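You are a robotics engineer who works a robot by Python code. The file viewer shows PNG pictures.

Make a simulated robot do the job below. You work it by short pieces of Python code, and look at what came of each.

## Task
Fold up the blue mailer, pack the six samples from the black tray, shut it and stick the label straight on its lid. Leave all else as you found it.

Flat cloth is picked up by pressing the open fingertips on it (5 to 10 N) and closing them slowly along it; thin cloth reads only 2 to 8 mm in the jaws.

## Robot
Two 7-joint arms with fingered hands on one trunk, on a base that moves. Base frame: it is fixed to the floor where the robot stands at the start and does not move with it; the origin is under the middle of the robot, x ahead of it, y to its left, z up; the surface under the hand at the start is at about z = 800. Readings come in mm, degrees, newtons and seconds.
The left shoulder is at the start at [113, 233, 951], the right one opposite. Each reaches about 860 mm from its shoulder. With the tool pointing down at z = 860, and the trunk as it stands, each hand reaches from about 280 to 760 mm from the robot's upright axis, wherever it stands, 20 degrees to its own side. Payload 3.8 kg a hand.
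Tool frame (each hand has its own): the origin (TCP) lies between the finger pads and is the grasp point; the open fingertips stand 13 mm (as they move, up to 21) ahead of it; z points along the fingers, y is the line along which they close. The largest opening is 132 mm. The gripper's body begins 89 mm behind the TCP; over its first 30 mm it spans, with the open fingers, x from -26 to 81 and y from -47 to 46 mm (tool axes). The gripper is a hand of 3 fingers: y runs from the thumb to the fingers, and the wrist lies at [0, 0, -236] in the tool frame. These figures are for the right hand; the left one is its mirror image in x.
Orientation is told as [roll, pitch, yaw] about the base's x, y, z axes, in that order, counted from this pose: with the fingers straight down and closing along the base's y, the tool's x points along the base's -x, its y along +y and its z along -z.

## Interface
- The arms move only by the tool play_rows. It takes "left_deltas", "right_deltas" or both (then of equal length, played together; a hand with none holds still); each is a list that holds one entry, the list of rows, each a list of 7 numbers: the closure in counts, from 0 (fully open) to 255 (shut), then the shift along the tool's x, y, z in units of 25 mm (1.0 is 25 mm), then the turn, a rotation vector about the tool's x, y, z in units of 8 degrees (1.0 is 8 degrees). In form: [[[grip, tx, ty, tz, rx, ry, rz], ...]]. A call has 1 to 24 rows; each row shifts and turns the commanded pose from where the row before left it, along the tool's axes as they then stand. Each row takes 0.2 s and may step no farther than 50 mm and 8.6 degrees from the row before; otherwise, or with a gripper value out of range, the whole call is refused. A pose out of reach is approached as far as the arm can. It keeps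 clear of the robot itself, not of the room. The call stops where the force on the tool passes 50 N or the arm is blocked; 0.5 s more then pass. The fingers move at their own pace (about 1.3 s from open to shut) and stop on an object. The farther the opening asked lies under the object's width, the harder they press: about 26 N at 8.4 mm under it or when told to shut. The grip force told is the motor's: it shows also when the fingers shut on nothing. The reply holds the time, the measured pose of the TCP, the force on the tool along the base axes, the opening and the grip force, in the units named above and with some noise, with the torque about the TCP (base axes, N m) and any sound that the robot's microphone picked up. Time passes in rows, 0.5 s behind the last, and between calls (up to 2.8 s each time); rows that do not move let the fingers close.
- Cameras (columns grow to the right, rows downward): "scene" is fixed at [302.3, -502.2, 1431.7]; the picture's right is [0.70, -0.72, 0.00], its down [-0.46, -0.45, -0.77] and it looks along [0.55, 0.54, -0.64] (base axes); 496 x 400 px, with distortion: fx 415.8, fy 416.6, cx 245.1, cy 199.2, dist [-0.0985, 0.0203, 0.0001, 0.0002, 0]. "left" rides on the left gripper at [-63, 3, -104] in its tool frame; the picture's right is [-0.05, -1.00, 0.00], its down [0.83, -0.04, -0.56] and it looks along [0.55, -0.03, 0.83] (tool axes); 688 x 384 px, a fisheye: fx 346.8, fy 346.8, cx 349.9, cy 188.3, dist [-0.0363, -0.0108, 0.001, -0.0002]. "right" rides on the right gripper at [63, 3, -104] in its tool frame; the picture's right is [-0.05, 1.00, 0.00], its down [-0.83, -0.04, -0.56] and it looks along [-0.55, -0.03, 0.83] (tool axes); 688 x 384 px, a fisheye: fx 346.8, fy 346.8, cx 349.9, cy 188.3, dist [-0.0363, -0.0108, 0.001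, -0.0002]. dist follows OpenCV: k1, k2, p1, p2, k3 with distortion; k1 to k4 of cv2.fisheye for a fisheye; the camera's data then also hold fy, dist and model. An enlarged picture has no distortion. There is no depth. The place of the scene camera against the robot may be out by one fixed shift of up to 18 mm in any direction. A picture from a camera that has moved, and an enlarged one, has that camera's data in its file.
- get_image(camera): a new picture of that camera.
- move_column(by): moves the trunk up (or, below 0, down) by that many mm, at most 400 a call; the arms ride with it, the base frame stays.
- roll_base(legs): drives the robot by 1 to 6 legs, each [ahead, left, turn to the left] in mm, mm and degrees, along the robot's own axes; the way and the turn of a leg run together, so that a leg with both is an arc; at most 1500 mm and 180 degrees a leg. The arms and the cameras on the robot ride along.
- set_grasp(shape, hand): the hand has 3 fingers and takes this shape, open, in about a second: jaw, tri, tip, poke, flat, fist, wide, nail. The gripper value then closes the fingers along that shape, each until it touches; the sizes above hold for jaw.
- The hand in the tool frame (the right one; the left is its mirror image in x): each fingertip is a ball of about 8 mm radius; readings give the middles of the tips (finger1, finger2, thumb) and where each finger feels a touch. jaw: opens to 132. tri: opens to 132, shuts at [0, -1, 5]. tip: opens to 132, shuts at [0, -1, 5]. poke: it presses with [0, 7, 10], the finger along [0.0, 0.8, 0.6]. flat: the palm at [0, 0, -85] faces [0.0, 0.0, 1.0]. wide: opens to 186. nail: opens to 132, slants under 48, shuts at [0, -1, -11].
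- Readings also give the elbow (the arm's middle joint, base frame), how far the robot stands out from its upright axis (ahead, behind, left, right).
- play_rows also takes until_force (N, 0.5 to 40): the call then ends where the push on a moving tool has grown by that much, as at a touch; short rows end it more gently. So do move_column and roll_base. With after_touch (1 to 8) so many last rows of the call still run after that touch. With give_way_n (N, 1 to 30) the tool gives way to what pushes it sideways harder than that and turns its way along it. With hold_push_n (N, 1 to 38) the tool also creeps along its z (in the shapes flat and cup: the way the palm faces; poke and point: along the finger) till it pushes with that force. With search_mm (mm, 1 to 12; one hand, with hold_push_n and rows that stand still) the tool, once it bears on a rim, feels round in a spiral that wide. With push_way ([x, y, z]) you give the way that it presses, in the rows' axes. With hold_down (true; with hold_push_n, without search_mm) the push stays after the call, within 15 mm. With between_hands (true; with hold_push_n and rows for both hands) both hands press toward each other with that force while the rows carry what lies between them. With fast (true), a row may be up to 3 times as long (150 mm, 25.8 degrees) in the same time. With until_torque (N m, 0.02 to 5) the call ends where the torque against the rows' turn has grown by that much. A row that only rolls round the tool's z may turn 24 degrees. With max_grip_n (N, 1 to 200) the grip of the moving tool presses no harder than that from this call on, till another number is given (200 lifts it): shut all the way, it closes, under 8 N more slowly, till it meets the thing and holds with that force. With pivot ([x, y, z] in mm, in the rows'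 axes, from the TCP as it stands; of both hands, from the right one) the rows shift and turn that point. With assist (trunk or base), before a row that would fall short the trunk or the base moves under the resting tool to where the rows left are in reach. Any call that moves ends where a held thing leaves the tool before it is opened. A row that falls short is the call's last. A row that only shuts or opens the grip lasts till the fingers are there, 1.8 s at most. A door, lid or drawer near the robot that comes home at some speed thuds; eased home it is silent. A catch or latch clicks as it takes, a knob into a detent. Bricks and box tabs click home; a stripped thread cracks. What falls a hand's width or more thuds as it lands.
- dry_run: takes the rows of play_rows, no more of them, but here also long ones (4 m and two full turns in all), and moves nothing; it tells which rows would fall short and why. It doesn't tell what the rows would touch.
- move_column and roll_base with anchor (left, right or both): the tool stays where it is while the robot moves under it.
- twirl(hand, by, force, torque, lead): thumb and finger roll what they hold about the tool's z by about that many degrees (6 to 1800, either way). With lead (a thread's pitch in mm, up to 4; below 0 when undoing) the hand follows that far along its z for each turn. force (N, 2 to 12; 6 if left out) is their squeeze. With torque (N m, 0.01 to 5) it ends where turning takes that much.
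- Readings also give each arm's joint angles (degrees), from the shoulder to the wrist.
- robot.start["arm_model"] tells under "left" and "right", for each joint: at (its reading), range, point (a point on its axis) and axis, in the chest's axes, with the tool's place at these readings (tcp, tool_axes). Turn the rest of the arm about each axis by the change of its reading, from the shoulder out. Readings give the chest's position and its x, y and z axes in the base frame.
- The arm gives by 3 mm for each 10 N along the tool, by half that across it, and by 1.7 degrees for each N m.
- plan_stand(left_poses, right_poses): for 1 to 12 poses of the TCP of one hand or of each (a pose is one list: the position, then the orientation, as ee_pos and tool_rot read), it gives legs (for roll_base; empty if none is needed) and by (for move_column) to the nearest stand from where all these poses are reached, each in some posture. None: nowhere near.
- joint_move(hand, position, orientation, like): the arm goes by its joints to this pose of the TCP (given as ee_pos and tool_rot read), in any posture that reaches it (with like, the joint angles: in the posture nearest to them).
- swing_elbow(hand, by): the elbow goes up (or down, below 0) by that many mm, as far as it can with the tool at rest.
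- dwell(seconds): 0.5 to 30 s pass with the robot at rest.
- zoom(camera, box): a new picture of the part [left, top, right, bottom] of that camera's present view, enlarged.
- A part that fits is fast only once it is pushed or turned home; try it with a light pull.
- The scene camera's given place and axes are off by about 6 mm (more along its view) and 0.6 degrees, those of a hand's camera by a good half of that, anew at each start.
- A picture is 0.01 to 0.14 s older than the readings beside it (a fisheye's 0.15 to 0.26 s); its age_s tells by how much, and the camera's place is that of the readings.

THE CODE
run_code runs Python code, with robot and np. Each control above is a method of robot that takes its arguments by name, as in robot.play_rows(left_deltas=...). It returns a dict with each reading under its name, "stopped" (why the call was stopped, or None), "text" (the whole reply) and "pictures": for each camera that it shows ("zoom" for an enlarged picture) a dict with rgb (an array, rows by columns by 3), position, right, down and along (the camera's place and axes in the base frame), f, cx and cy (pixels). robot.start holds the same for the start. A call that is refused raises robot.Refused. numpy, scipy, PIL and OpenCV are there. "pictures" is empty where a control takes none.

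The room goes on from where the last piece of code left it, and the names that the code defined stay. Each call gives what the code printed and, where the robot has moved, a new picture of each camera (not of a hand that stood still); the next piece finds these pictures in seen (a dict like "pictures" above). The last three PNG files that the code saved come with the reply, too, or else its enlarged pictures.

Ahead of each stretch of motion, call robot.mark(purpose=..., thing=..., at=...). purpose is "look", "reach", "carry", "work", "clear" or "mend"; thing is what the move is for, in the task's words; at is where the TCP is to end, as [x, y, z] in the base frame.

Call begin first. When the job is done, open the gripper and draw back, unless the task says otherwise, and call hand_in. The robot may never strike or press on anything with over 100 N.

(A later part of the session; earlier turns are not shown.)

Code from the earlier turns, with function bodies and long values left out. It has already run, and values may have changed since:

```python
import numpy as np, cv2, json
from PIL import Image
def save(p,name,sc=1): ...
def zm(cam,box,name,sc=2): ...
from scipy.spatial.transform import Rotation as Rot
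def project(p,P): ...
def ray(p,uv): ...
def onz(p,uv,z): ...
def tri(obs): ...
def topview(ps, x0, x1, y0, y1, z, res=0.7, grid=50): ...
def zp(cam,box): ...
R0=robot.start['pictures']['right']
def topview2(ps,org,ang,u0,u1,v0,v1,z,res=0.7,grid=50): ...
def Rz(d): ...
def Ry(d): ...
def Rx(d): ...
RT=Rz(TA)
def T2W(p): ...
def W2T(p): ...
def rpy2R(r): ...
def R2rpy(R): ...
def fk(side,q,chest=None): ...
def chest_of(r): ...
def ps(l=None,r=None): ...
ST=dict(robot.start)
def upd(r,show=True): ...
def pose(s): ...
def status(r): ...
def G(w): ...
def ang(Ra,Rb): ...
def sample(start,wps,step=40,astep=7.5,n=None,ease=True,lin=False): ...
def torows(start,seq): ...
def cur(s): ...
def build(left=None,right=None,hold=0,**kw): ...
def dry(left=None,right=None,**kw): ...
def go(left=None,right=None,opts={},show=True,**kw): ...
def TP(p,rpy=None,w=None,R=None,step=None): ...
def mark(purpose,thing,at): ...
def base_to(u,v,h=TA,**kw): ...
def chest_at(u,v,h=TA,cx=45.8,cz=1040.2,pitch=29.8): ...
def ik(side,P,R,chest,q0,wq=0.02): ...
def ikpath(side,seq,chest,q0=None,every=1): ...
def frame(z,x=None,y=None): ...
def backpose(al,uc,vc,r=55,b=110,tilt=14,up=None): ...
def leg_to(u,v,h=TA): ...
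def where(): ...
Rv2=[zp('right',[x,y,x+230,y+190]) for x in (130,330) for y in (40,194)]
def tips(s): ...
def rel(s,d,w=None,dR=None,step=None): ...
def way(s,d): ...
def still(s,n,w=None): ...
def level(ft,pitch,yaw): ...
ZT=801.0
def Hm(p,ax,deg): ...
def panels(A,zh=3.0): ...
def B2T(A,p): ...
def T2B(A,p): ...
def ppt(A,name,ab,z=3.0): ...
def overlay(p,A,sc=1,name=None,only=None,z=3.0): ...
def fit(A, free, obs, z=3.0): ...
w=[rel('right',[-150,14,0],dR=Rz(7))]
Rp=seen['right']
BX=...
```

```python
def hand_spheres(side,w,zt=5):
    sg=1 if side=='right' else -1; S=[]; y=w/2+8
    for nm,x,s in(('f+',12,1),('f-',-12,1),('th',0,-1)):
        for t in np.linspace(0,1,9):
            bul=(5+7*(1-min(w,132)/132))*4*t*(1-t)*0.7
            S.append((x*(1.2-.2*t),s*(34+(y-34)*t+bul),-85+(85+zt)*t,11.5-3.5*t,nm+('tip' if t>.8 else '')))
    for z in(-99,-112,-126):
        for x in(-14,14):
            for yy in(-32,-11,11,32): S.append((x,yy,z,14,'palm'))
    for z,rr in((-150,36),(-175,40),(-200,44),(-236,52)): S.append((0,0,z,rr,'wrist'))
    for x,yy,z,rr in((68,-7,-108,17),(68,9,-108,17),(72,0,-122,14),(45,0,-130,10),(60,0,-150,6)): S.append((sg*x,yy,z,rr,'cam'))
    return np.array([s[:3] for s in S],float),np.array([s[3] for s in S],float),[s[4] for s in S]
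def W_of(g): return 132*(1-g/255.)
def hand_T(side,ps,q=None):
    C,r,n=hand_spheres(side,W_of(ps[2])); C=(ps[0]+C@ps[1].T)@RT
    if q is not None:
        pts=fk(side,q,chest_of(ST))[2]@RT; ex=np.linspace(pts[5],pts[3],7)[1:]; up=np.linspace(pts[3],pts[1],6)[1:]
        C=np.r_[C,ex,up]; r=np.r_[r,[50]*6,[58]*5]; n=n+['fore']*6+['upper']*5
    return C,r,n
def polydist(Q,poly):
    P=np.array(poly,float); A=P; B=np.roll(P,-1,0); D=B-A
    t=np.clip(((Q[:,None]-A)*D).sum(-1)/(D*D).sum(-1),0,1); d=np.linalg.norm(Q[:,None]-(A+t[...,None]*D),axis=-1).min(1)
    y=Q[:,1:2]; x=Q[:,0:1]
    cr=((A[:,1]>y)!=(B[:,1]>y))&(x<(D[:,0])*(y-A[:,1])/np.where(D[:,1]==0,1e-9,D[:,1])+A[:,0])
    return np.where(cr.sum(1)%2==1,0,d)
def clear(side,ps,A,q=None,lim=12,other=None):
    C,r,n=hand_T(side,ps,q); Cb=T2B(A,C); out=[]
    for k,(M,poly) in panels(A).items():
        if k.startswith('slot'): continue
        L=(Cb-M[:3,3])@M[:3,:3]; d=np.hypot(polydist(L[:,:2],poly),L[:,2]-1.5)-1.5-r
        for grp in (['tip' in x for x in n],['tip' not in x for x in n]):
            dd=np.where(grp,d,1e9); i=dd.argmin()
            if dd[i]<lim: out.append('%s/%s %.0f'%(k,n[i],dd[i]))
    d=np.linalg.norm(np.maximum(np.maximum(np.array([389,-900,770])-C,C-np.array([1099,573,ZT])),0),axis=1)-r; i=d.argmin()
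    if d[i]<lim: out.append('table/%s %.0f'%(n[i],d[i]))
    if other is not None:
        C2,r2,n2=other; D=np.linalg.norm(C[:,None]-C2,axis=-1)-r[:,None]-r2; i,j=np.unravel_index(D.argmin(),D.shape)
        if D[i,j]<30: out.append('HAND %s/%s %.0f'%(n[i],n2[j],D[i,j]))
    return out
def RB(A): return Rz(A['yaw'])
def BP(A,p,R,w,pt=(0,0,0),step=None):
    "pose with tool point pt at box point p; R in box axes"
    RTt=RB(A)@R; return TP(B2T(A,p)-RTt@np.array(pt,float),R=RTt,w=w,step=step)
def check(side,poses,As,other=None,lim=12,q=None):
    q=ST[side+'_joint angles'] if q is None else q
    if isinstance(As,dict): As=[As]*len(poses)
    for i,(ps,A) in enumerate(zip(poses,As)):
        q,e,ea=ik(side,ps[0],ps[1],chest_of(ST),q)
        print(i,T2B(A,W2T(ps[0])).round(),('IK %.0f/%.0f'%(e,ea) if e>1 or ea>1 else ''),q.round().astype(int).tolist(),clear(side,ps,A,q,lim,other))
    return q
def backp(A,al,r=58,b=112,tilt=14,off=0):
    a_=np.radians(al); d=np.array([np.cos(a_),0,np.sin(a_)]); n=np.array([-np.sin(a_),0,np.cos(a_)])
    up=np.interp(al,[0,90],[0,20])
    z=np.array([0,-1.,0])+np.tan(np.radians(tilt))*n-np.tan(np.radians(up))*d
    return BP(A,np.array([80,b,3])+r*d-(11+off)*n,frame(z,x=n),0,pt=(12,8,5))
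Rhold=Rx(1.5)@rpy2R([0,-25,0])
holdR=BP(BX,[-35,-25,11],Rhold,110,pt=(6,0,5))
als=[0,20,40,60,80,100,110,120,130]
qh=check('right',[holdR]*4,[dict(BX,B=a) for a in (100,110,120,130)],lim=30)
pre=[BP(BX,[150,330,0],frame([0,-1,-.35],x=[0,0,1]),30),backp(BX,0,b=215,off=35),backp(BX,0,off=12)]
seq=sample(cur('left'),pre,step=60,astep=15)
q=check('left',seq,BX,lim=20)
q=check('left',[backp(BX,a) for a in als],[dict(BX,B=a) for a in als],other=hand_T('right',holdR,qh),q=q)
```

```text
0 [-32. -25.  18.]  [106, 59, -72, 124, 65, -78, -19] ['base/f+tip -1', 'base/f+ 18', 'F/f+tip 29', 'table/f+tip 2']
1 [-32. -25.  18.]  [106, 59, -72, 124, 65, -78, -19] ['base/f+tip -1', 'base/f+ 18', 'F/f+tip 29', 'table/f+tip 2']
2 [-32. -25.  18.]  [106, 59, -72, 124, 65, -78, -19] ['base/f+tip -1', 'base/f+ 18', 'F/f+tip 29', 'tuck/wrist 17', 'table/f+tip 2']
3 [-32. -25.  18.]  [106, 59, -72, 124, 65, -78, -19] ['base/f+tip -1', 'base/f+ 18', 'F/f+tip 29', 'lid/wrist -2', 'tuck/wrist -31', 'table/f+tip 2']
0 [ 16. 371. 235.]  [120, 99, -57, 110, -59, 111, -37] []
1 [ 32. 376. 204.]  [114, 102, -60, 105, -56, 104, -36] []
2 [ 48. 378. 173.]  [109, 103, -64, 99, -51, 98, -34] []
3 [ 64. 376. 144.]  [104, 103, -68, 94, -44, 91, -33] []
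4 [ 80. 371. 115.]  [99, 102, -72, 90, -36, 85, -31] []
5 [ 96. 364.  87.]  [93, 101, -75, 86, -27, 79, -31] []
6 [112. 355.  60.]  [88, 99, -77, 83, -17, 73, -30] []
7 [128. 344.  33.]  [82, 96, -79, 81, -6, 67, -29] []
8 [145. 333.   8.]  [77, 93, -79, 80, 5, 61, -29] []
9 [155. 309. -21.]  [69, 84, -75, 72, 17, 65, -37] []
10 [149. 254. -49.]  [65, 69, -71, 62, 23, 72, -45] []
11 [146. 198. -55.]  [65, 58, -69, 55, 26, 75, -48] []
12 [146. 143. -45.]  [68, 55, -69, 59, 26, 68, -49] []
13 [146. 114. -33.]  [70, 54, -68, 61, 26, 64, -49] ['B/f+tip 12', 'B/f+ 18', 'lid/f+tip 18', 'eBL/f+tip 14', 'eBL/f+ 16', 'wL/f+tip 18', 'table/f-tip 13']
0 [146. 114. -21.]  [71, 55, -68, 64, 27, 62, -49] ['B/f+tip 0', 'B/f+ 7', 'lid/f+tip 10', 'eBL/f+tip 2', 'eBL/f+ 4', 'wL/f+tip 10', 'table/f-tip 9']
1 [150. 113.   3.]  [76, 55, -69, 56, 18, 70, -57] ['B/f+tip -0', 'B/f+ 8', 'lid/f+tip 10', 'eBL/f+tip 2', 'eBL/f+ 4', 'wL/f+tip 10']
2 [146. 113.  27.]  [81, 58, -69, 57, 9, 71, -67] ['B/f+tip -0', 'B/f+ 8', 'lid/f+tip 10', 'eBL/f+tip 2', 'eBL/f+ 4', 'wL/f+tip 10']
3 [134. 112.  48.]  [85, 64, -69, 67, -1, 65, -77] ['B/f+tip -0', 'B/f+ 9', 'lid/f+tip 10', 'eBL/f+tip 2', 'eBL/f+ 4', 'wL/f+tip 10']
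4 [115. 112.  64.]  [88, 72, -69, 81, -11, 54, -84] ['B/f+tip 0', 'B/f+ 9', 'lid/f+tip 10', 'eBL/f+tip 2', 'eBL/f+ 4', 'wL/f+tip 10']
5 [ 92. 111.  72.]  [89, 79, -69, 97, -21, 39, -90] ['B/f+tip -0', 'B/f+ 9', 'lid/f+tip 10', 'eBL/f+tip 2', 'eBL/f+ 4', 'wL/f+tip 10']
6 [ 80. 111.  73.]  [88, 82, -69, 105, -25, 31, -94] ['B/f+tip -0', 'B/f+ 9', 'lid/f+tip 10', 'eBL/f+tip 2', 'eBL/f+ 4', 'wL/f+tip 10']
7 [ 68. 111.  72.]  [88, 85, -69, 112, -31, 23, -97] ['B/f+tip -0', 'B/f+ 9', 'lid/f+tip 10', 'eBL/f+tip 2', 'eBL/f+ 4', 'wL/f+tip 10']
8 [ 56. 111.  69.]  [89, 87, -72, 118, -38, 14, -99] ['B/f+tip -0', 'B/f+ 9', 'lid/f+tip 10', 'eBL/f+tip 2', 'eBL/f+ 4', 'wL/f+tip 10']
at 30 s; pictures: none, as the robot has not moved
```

```python
def backp(A,al,r=58,b=114,tilt=19,off=0):
    a_=np.radians(al); d=np.array([np.cos(a_),0,np.sin(a_)]); n=np.array([-np.sin(a_),0,np.cos(a_)])
    up=np.interp(al,[0,90],[0,20])
    z=np.array([0,-1.,0])+np.tan(np.radians(tilt))*n-np.tan(np.radians(up))*d
    return BP(A,np.array([80,b,3])+r*d-(11+off)*n,frame(z,x=n),0,pt=(12,8,5))
pre=[BP(BX,[150,335,0],frame([0,-1,-.35],x=[0,0,1]),30),backp(BX,0,b=215,off=38),backp(BX,0,off=10)]
hR=[rel('right',[6,-6,18],w=125),BP(BX,[-35,-25,27],Rhold,110,pt=(6,0,5)),BP(BX,[-35,-25,14],Rhold,110,pt=(6,0,5))]
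mark('reach','blue mailer back wall',pre[-1][0])
dry(left=pre,right=hR)
r=go(left=pre,right=hR)
```

```text
dry 26 rows: every row is in reach
left fingertips at the last pose, as now bent (base frame): [[497.0, 703.0, 761.0], [492.0, 710.0, 783.0], [617.0, 791.0, 772.0]]
right fingertips at the last pose, as now bent (base frame): [[433.0, 591.0, 810.0], [451.0, 603.0, 820.0], [526.0, 474.0, 812.0]]
t 37.4 stopped: None
  > right_touch: [[16.2, 68.2, 12.1], -, -]
  > left joints allow a turn about the tool's z of: [150.0, -230.0]
  > right joints allow a turn about the tool's z of: [210.0, -160.0]
  L T [713.4 602.  769.8] rpyT [-179.3   70.9  -68.5] F_T [-0.5  0.1  0.9] w 0.1 gf 26.2 q [71, 51, -70, 56, 30, 70, -51]
  R T [593.7 408.5 818.4] rpyT [  1.9 -24.3  19.7] F_T [ 0.  -1.6  4.9] w 110.3 gf 0.1 q [105, 58, -70, 124, 66, -80, -19]
at 37 s; pictures: scene, right, left
```

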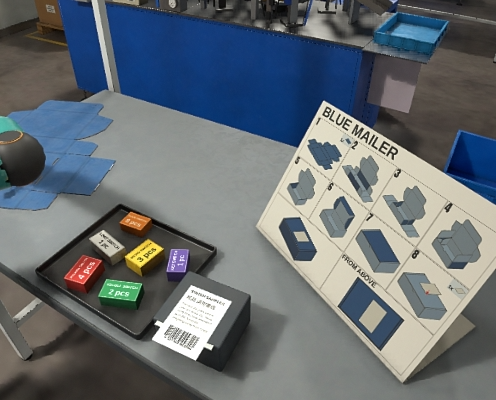

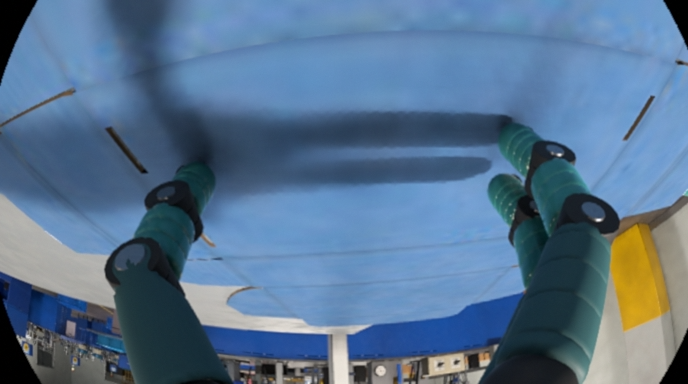

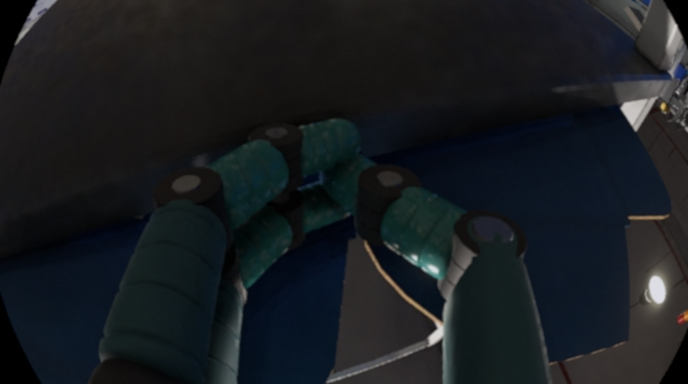

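```python
print(ST['left_fingertips'])
def toolpt(side,p,uv,x,ps=None):
    P,R=ps or pose(side); o=R.T@(np.array(p['position'])-P); d=R.T@ray(p,uv); return (o+d*(x-o[0])/d[0]).round(1)
Lp=seen['left']
print('closed finger',[toolpt('left',Lp,uv,-22) for uv in [(186,184),(276,133)]],toolpt('left',Lp,(340,142),-12),'thumb',[toolpt('left',Lp,uv,-11) for uv in [(495,227),(390,177)]])
Rp=seen['right']
print('110 finger',[toolpt('right',Rp,uv,22) for uv in [(593,212),(552,150)]],toolpt('right',Rp,(513,137),12),'thumb',[toolpt('right',Rp,uv,11) for uv in [(129,257),(166,191)]],toolpt('right',Rp,(199,177),0),ST['right_fingertips'])
ps0=(np.array(robot.start['right_ee_pos']),rpy2R(robot.start['right_tool_rot']))
print('open finger',[toolpt('right',R0,uv,22,ps0) for uv in [(583,207),(559,150)]],toolpt('right',R0,(537,139),12,ps0),'thumb',[toolpt('right',R0,uv,11,ps0) for uv in [(145,248),(156,192)]],toolpt('right',R0,(175,181),0,ps0))
a=zp('left',[150,60,520,300]); im=(255*(a['rgb']/255.)**0.55).astype(np.uint8); Image.fromarray(im).save('l1.png')
```

```text
[[-11.8, 2.2, 3.4], [11.5, 2.6, 3.0], [-0.4, -0.9, 0.6]]
closed finger [array([-22. ,  35.6, -47. ]), array([-22. ,  20. , -20.6])] [-12.    2.7  -4.4] thumb [array([-11. , -36.2, -44.1]), array([-11. , -11.7, -23. ])]
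110 finger [array([ 22. ,  56.9, -55.2]), array([ 22. ,  60.9, -26.1])] [12.  62.2  2.9] thumb [array([ 11. , -55.1, -52.4]), array([ 11., -57., -22.])] [  0.  -58.2   4.1] [[11.7, 64.0, 5.6], [-12.1, 63.2, 4.9], [0.2, -63.2, 4.4]]
open finger [array([ 22. ,  56.4, -50.3]), array([ 22. ,  65.1, -22.8])] [12.  73.6  4.7] thumb [array([ 11. , -52.3, -46.1]), array([ 11. , -62.3, -19.1])] [  0.  -70.    5.4]
at 37 s; pictures: l1.png
```

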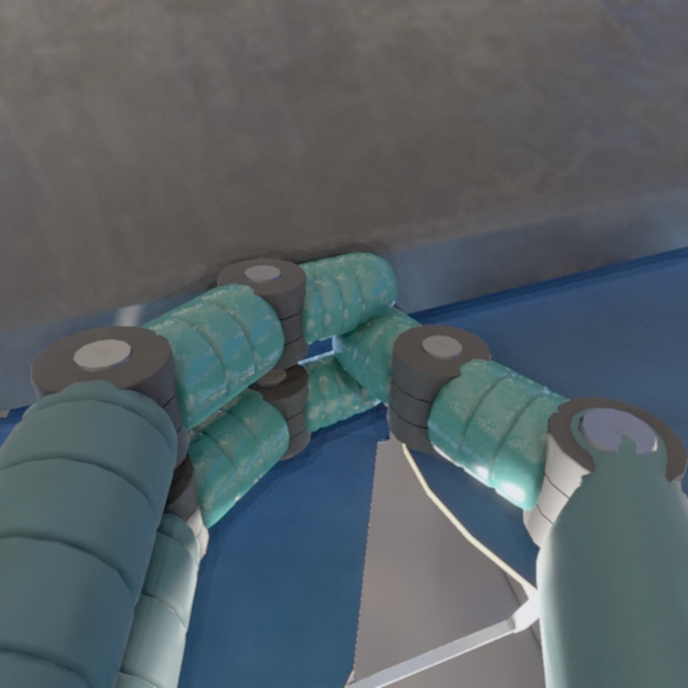

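```python
def hand_spheres(side,w,zt=5):
    sg=1 if side=='right' else -1; S=[]
    ws=[0,10,40,110,132]
    J2=(np.interp(w,ws,[36,37,44,57,56]),np.interp(w,ws,[-47,-48,-50,-54,-50])); J3=(np.interp(w,ws,[18,19,28,61,65]),np.interp(w,ws,[-21,-23,-25,-26,-23])); Tp=(np.interp(w,ws,[2.5,13,28,63,74]),np.interp(w,ws,[3,5,5,5,5]))
    ch=np.array([(34,-92),J2,J3,Tp])
    for nm,x,s in(('f+',12,1),('f-',-12,1),('th',0,-1)):
        for t in np.linspace(0,3,13):
            y=np.interp(t,[0,1,2,3],ch[:,0]); z=np.interp(t,[0,1,2,3],ch[:,1])
            S.append((x*(1.2-.2*t/3),s*y,z,np.interp(t,[0,1,2,2.25,3],[12,11.5,10,8.5,8]),nm+('tip' if t>2.4 else '')))
    for z in(-99,-112,-126):
        for x in(-14,14):
            for yy in(-32,-11,11,32): S.append((x,yy,z,14,'palm'))
    for z,rr in((-150,36),(-175,40),(-200,44),(-236,52)): S.append((0,0,z,rr,'wrist'))
    for x,yy,z,rr in((68,-7,-108,17),(68,9,-108,17),(72,0,-122,14),(45,0,-130,10),(60,0,-150,6)): S.append((sg*x,yy,z,rr,'cam'))
    return np.array([s[:3] for s in S],float),np.array([s[3] for s in S],float),[s[4] for s in S]
def backp(A,al,r=58,b=113,tilt=19,off=0):
    a_=np.radians(al); d=np.array([np.cos(a_),0,np.sin(a_)]); n=np.array([-np.sin(a_),0,np.cos(a_)])
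    up=np.interp(al,[0,90],[0,20])
    z=np.array([0,-1.,0])+np.tan(np.radians(tilt))*n-np.tan(np.radians(up))*d
    return BP(A,np.array([80,b,3])+r*d-(11+off)*n,frame(z,x=n),0,pt=(11.5,2.6,3))
def press(s,N=12,n=4,d=(0,0,-1),show=True):
    return upd(robot.play_rows(**{s+'_deltas':still(s,n)},hold_push_n=N,push_way=way(s,d),hold_down=True),show)
mark('work','blue mailer back wall',backp(BX,108)[0])
r=press('right',12,3,show=False)
r=go(left=[backp(BX,a) for a in range(0,109,12)],opts=dict(until_force=10),hold=3)
```

```text
t 44.9 stopped: None
  > left_mean force: [2.92, 3.6, -2.49]
  > left_touch: [-, -, [9.0, -41.1, -36.5]]
  > right_mean force: [-3.68, -3.49, 10.44]
  > right_touch: [[15.8, 66.3, 13.3], -, [5.6, -69.3, 13.6]]
  > left joints allow a turn about the tool's z of: [100.0, -310.0]
  L T [658.1 576.2 867.1] rpyT [-65.4 -11.4   3.5] F_T [ 4.2  3.2 -3.5] w 0.1 gf 26.5 q [93, 79, -73, 97, -22, 40, -96]
  R T [592.5 407.1 822.9] rpyT [  2.3 -24.7  20.1] F_T [-4.4 -2.6 10.8] w 110.0 gf 0.0 q [105, 59, -69, 124, 66, -80, -20]
at 45 s; pictures: scene, right, left
```

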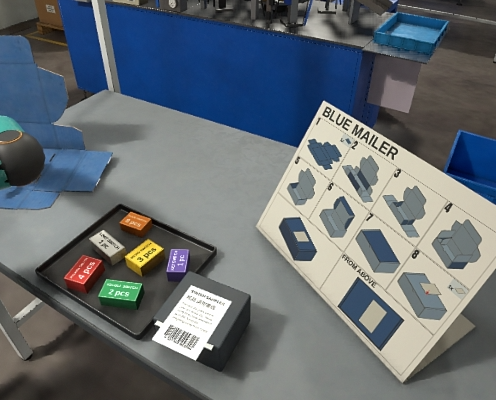

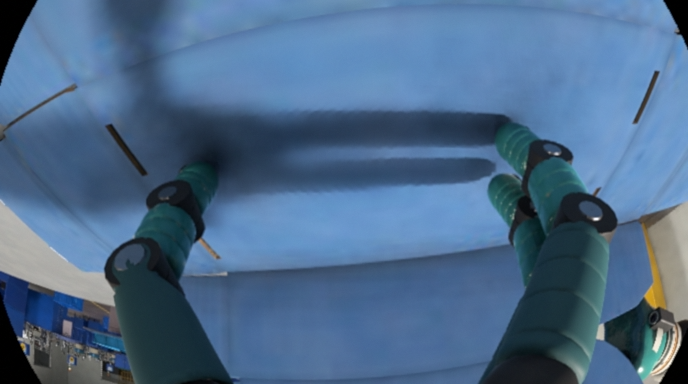

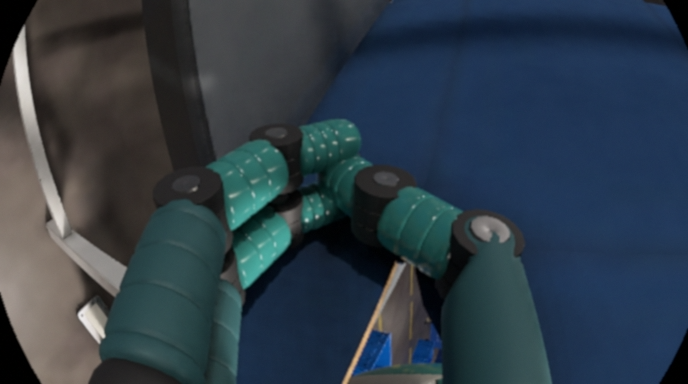

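```python
A=dict(BX,B=100)
Sz=zp('scene',[0,20,220,215]); overlay(Sz,A,2,'o2.png'); save(Sz,'s1.png',2)
Lz=zp('left',[200,0,688,384]); im=(255*(Lz['rgb']/255.)**0.6).astype(np.uint8); Lz['rgb']=im; overlay(Lz,A,1.4,'o1.png',z=0);
```

```text
at 45 s; pictures: o2.png, s1.png, o1.png
```

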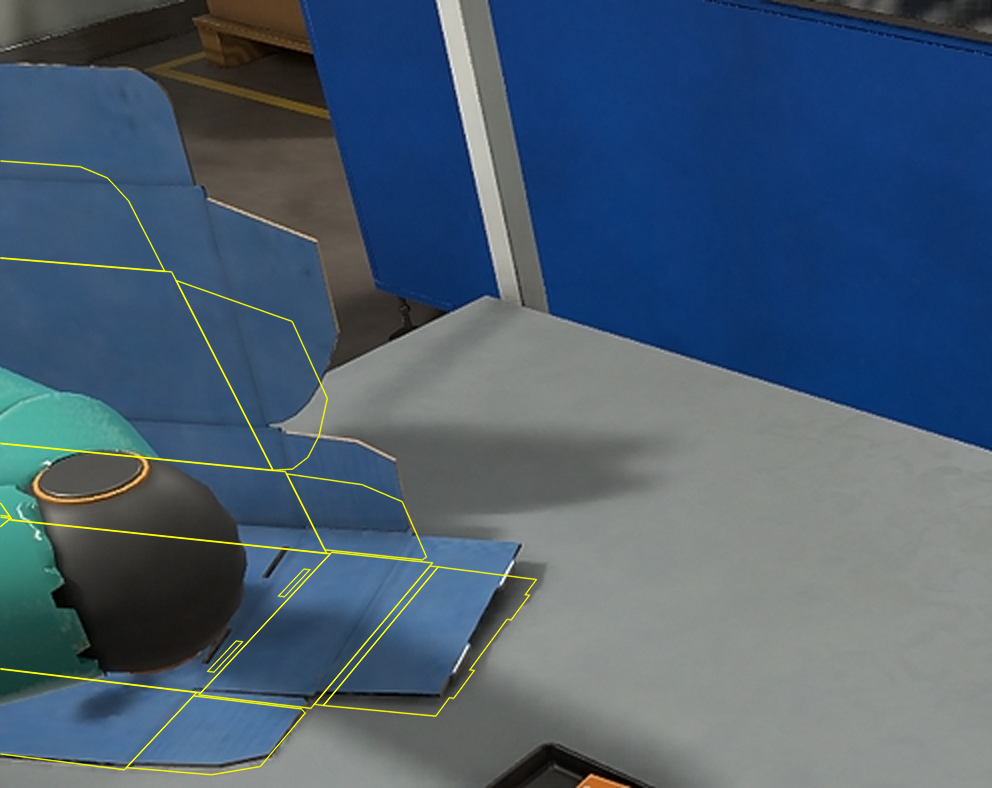

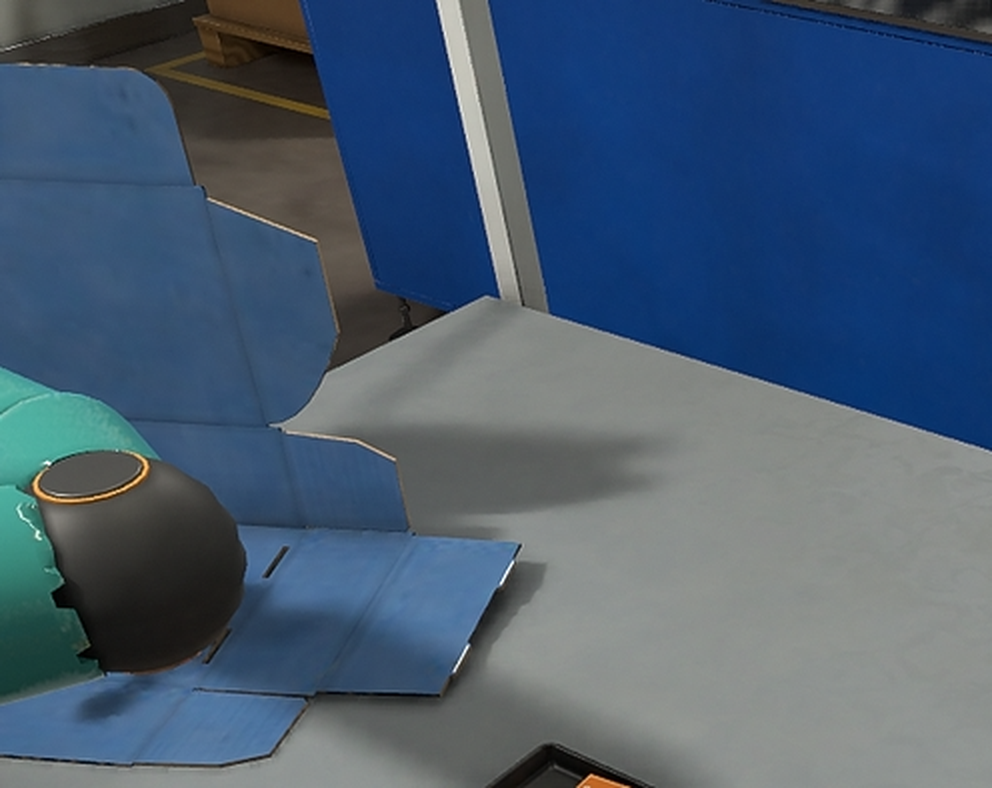

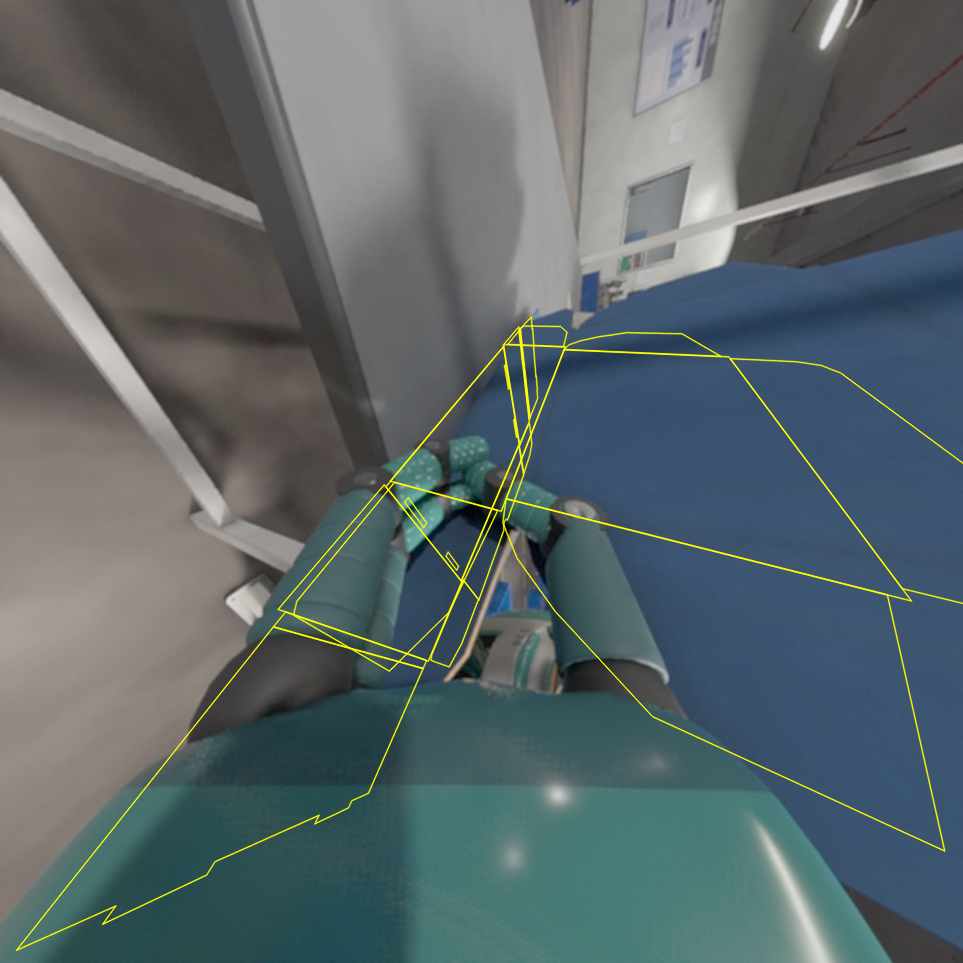

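```python
def O(p,sc,L): return [(p,n,ab,(np.array(uv)+.5)/sc-.5) for n,ab,uv in L]
obs=O(Sz,2,[('lid',(309,-114.5),(204,186)),('wR',(280,-180.5),(318,240)),('wR',(222,-180.5),(339,329)),('lid',(155,-114.5),(270,425)),('eBR',(138,-201.5),(397,460)),('eBR',(87,-201.5),(410,527)),('iR',(75.5,-282.6),(519,543)),('iR',(-75.5,-282.6),(440,693)),('oR',(-82,-126.3),(195,689)),('base',(59,-120.2),(285,547)),('base',(26,-120.2),(267,576)),('base',(-59,-120.2),(206,662))])
Rp=seen['right']
obs+=O(Rp,1,[('base',(-59,120.2),(657,71)),('base',(-26,120.2),(636,123)),('base',(-59,-120.2),(109,125)),('base',(-26,-120.2),(143,174)),('base',(59,-120.2),(219,258))])
A=fit(dict(BX,B=100),['u','v','yaw','z','pitch','roll','B','lid'],obs)
print(T2B(A,tips('right')).round(1),T2B(A,tips('left')).round(1))
overlay(Sz,A,2,'o2.png'); overlay(Rp,A,1.4,'o1.png');
```

```text
{'u': 607.2, 'v': 445.8, 'yaw': 24.6, 'z': 6.1, 'pitch': -5.2, 'roll': -1.5, 'B': 71.5, 'lid': 3.8} res [3.9 0.3 1.1 1.  4.1 1.5 0.7 1.2 1.5 1.8 3.1 1.8 0.6 0.7 2.5 3.5 3. ]
[[-33.8  34.3  11.8]
 [-10.8  32.6  20.6]
 [-31.  -92.1  10.1]] [[116.1  89.6  51. ]
 [ 94.7  98.6  48.6]
 [105.4  95.3  53.3]]
at 45 s; pictures: o2.png, o1.png
```

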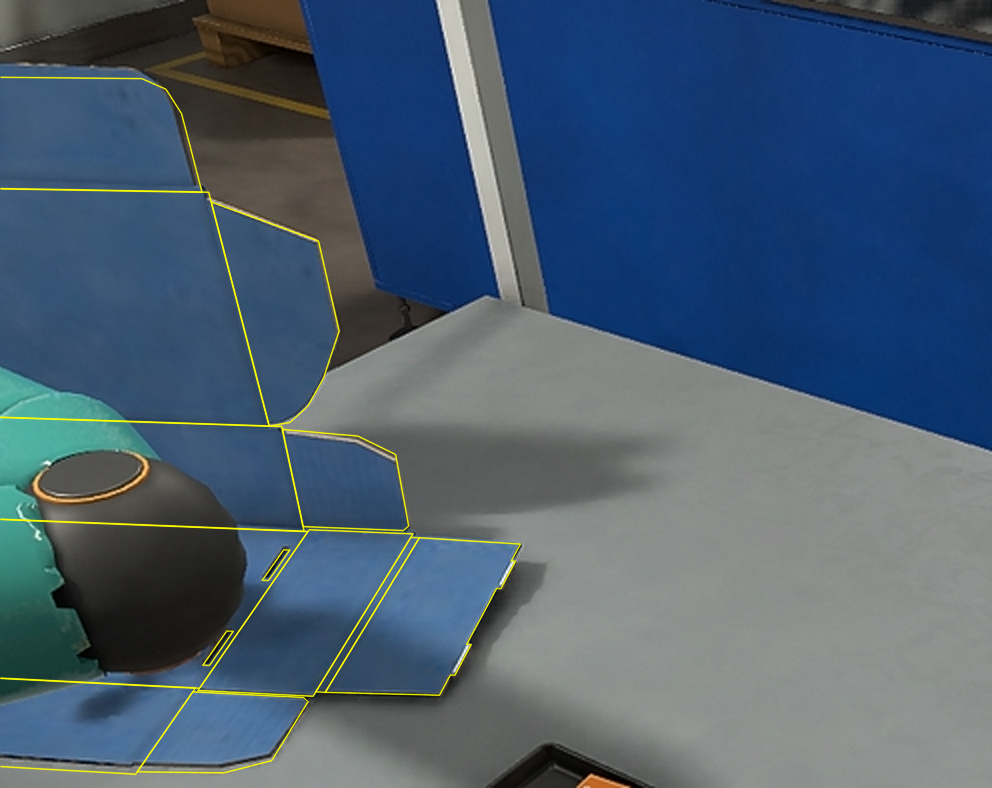

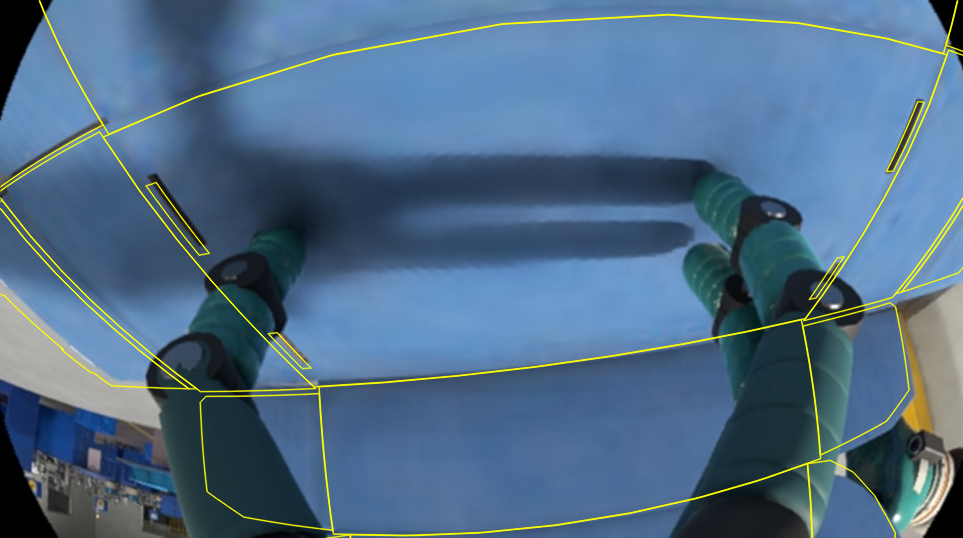

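```python
def gam(p,g=0.6): q=dict(p); q['rgb']=(255*(p['rgb']/255.)**g).astype(np.uint8); return q
Lz2=gam(zp('left',[250,0,560,310])); overlay(Lz2,A,1.5,'o1.png',z=0,only=['B','lid','eBL','wL','eBR','wR']); 
Rz2=gam(zp('right',[400,150,688,384]),0.8); overlay(Rz2,A,1.5,'o2.png');
```

```text
at 45 s; pictures: o1.png, o2.png
```

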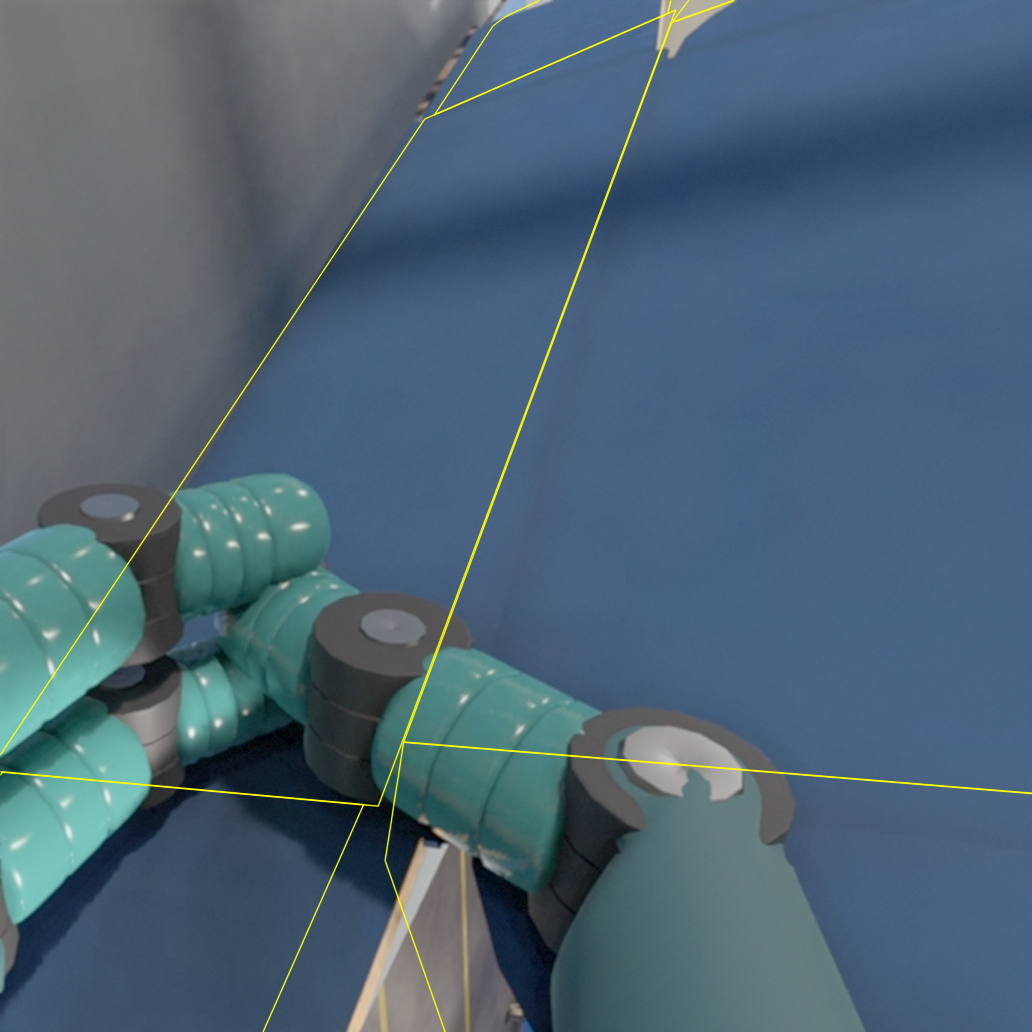

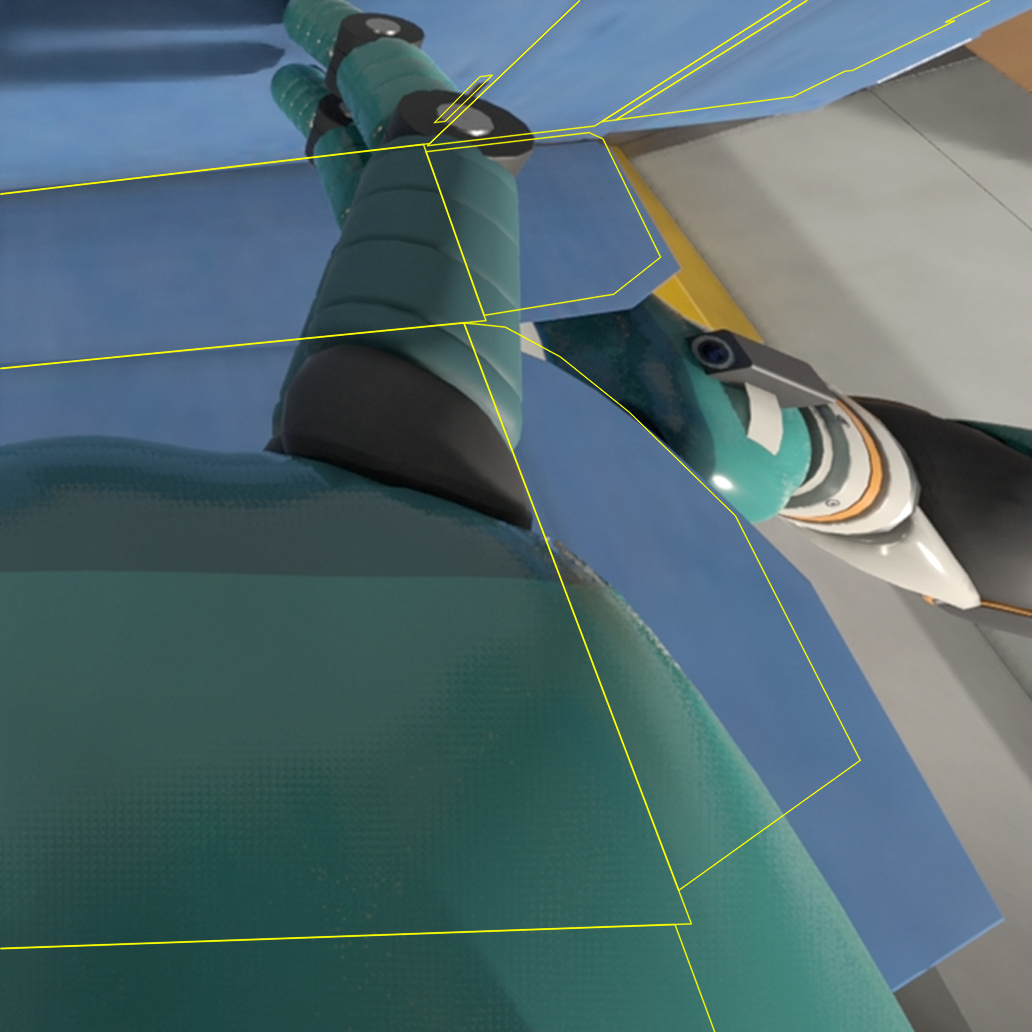

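```python
obsL=O(Lz2,1.5,[('B',(153,123.5,2),(428,842))])+O(Rz2,1.5,[('eBL',(138,201.5),(679,268)),('eBL',(150,177),(635,307)),('eBL',(87,201.5),(612,143)),('wL',(280,180.5),(1003,918)),('wL',(222,180.5),(810,580)),('iL',(75.5,282.6),(962,43))])
obsR=O(Lz2,1.5,[('B',(155,-119,1),(668,55)),('B',(81,-123.5,0),(420,118))])
A2=fit(A,['u','v','yaw','z','pitch','roll','B','lid','wL','eBL'],obs+obsL+obsR)
print(T2B(A2,tips('left')).round(1))
A3=fit(A2,['B','lid','wL','eBL'],obsL)
A4=fit(A2,['B','lid'],obs[:6]+obsR)
```

```text
{'u': 601.1, 'v': 441.5, 'yaw': 27.5, 'z': 9.3, 'pitch': -5.0, 'roll': -0.0, 'B': 72.2, 'lid': 3.6, 'wL': 0.5, 'eBL': -12.4} res [ 4.4  1.6  1.9  3.4  3.8  2.   1.6  7.6  5.9  2.5  3.7  3.8  9.8  9.
  5.2  3.5  2.6  6.1  1.   1.   1.4  8.   5.6 21.4  5.4  2.3]
[[127.4  86.2  44.8]
 [106.6  96.2  42.1]
 [117.1  92.5  46.9]]
{'B': 70.6, 'lid': 19.8, 'wL': -19.8, 'eBL': -11.7} res [ 5.1  1.5  0.9  1.6  4.3  4.  21.3]
{'B': 73.9, 'lid': 0.7} res [4.4 1.7 2.1 4.6 3.5 2.  3.6 2.3]
at 45 s; pictures: none, as the robot has not moved
```

```python
CAL={'scene':np.zeros(6),'right':np.zeros(6),'left':np.zeros(6)}
def camname(p): return p.get('cam')
def corr(p,name,c=None):
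    c=CAL[name] if c is None else c
    M=np.stack([p['right'],p['down'],p['along']],1); U,_,V=np.linalg.svd(M); M=U@V
    M2=M@Rot.from_rotvec(np.radians(c[3:])).as_matrix()
    q=dict(p); q['position']=np.array(p['position'])+M@c[:3]; q['right'],q['down'],q['along']=M2.T; q['raw']=p; q['cam']=name; return q
def show_crop(p,name,sc=1.5): save(p,name,sc)
save(Rv2[1],'a1.png',1.5); save(Rv2[3],'a2.png',1.5); save(Rv2[0],'a3.png',1.5)
```

```text
at 45 s; pictures: a1.png, a2.png, a3.png
```

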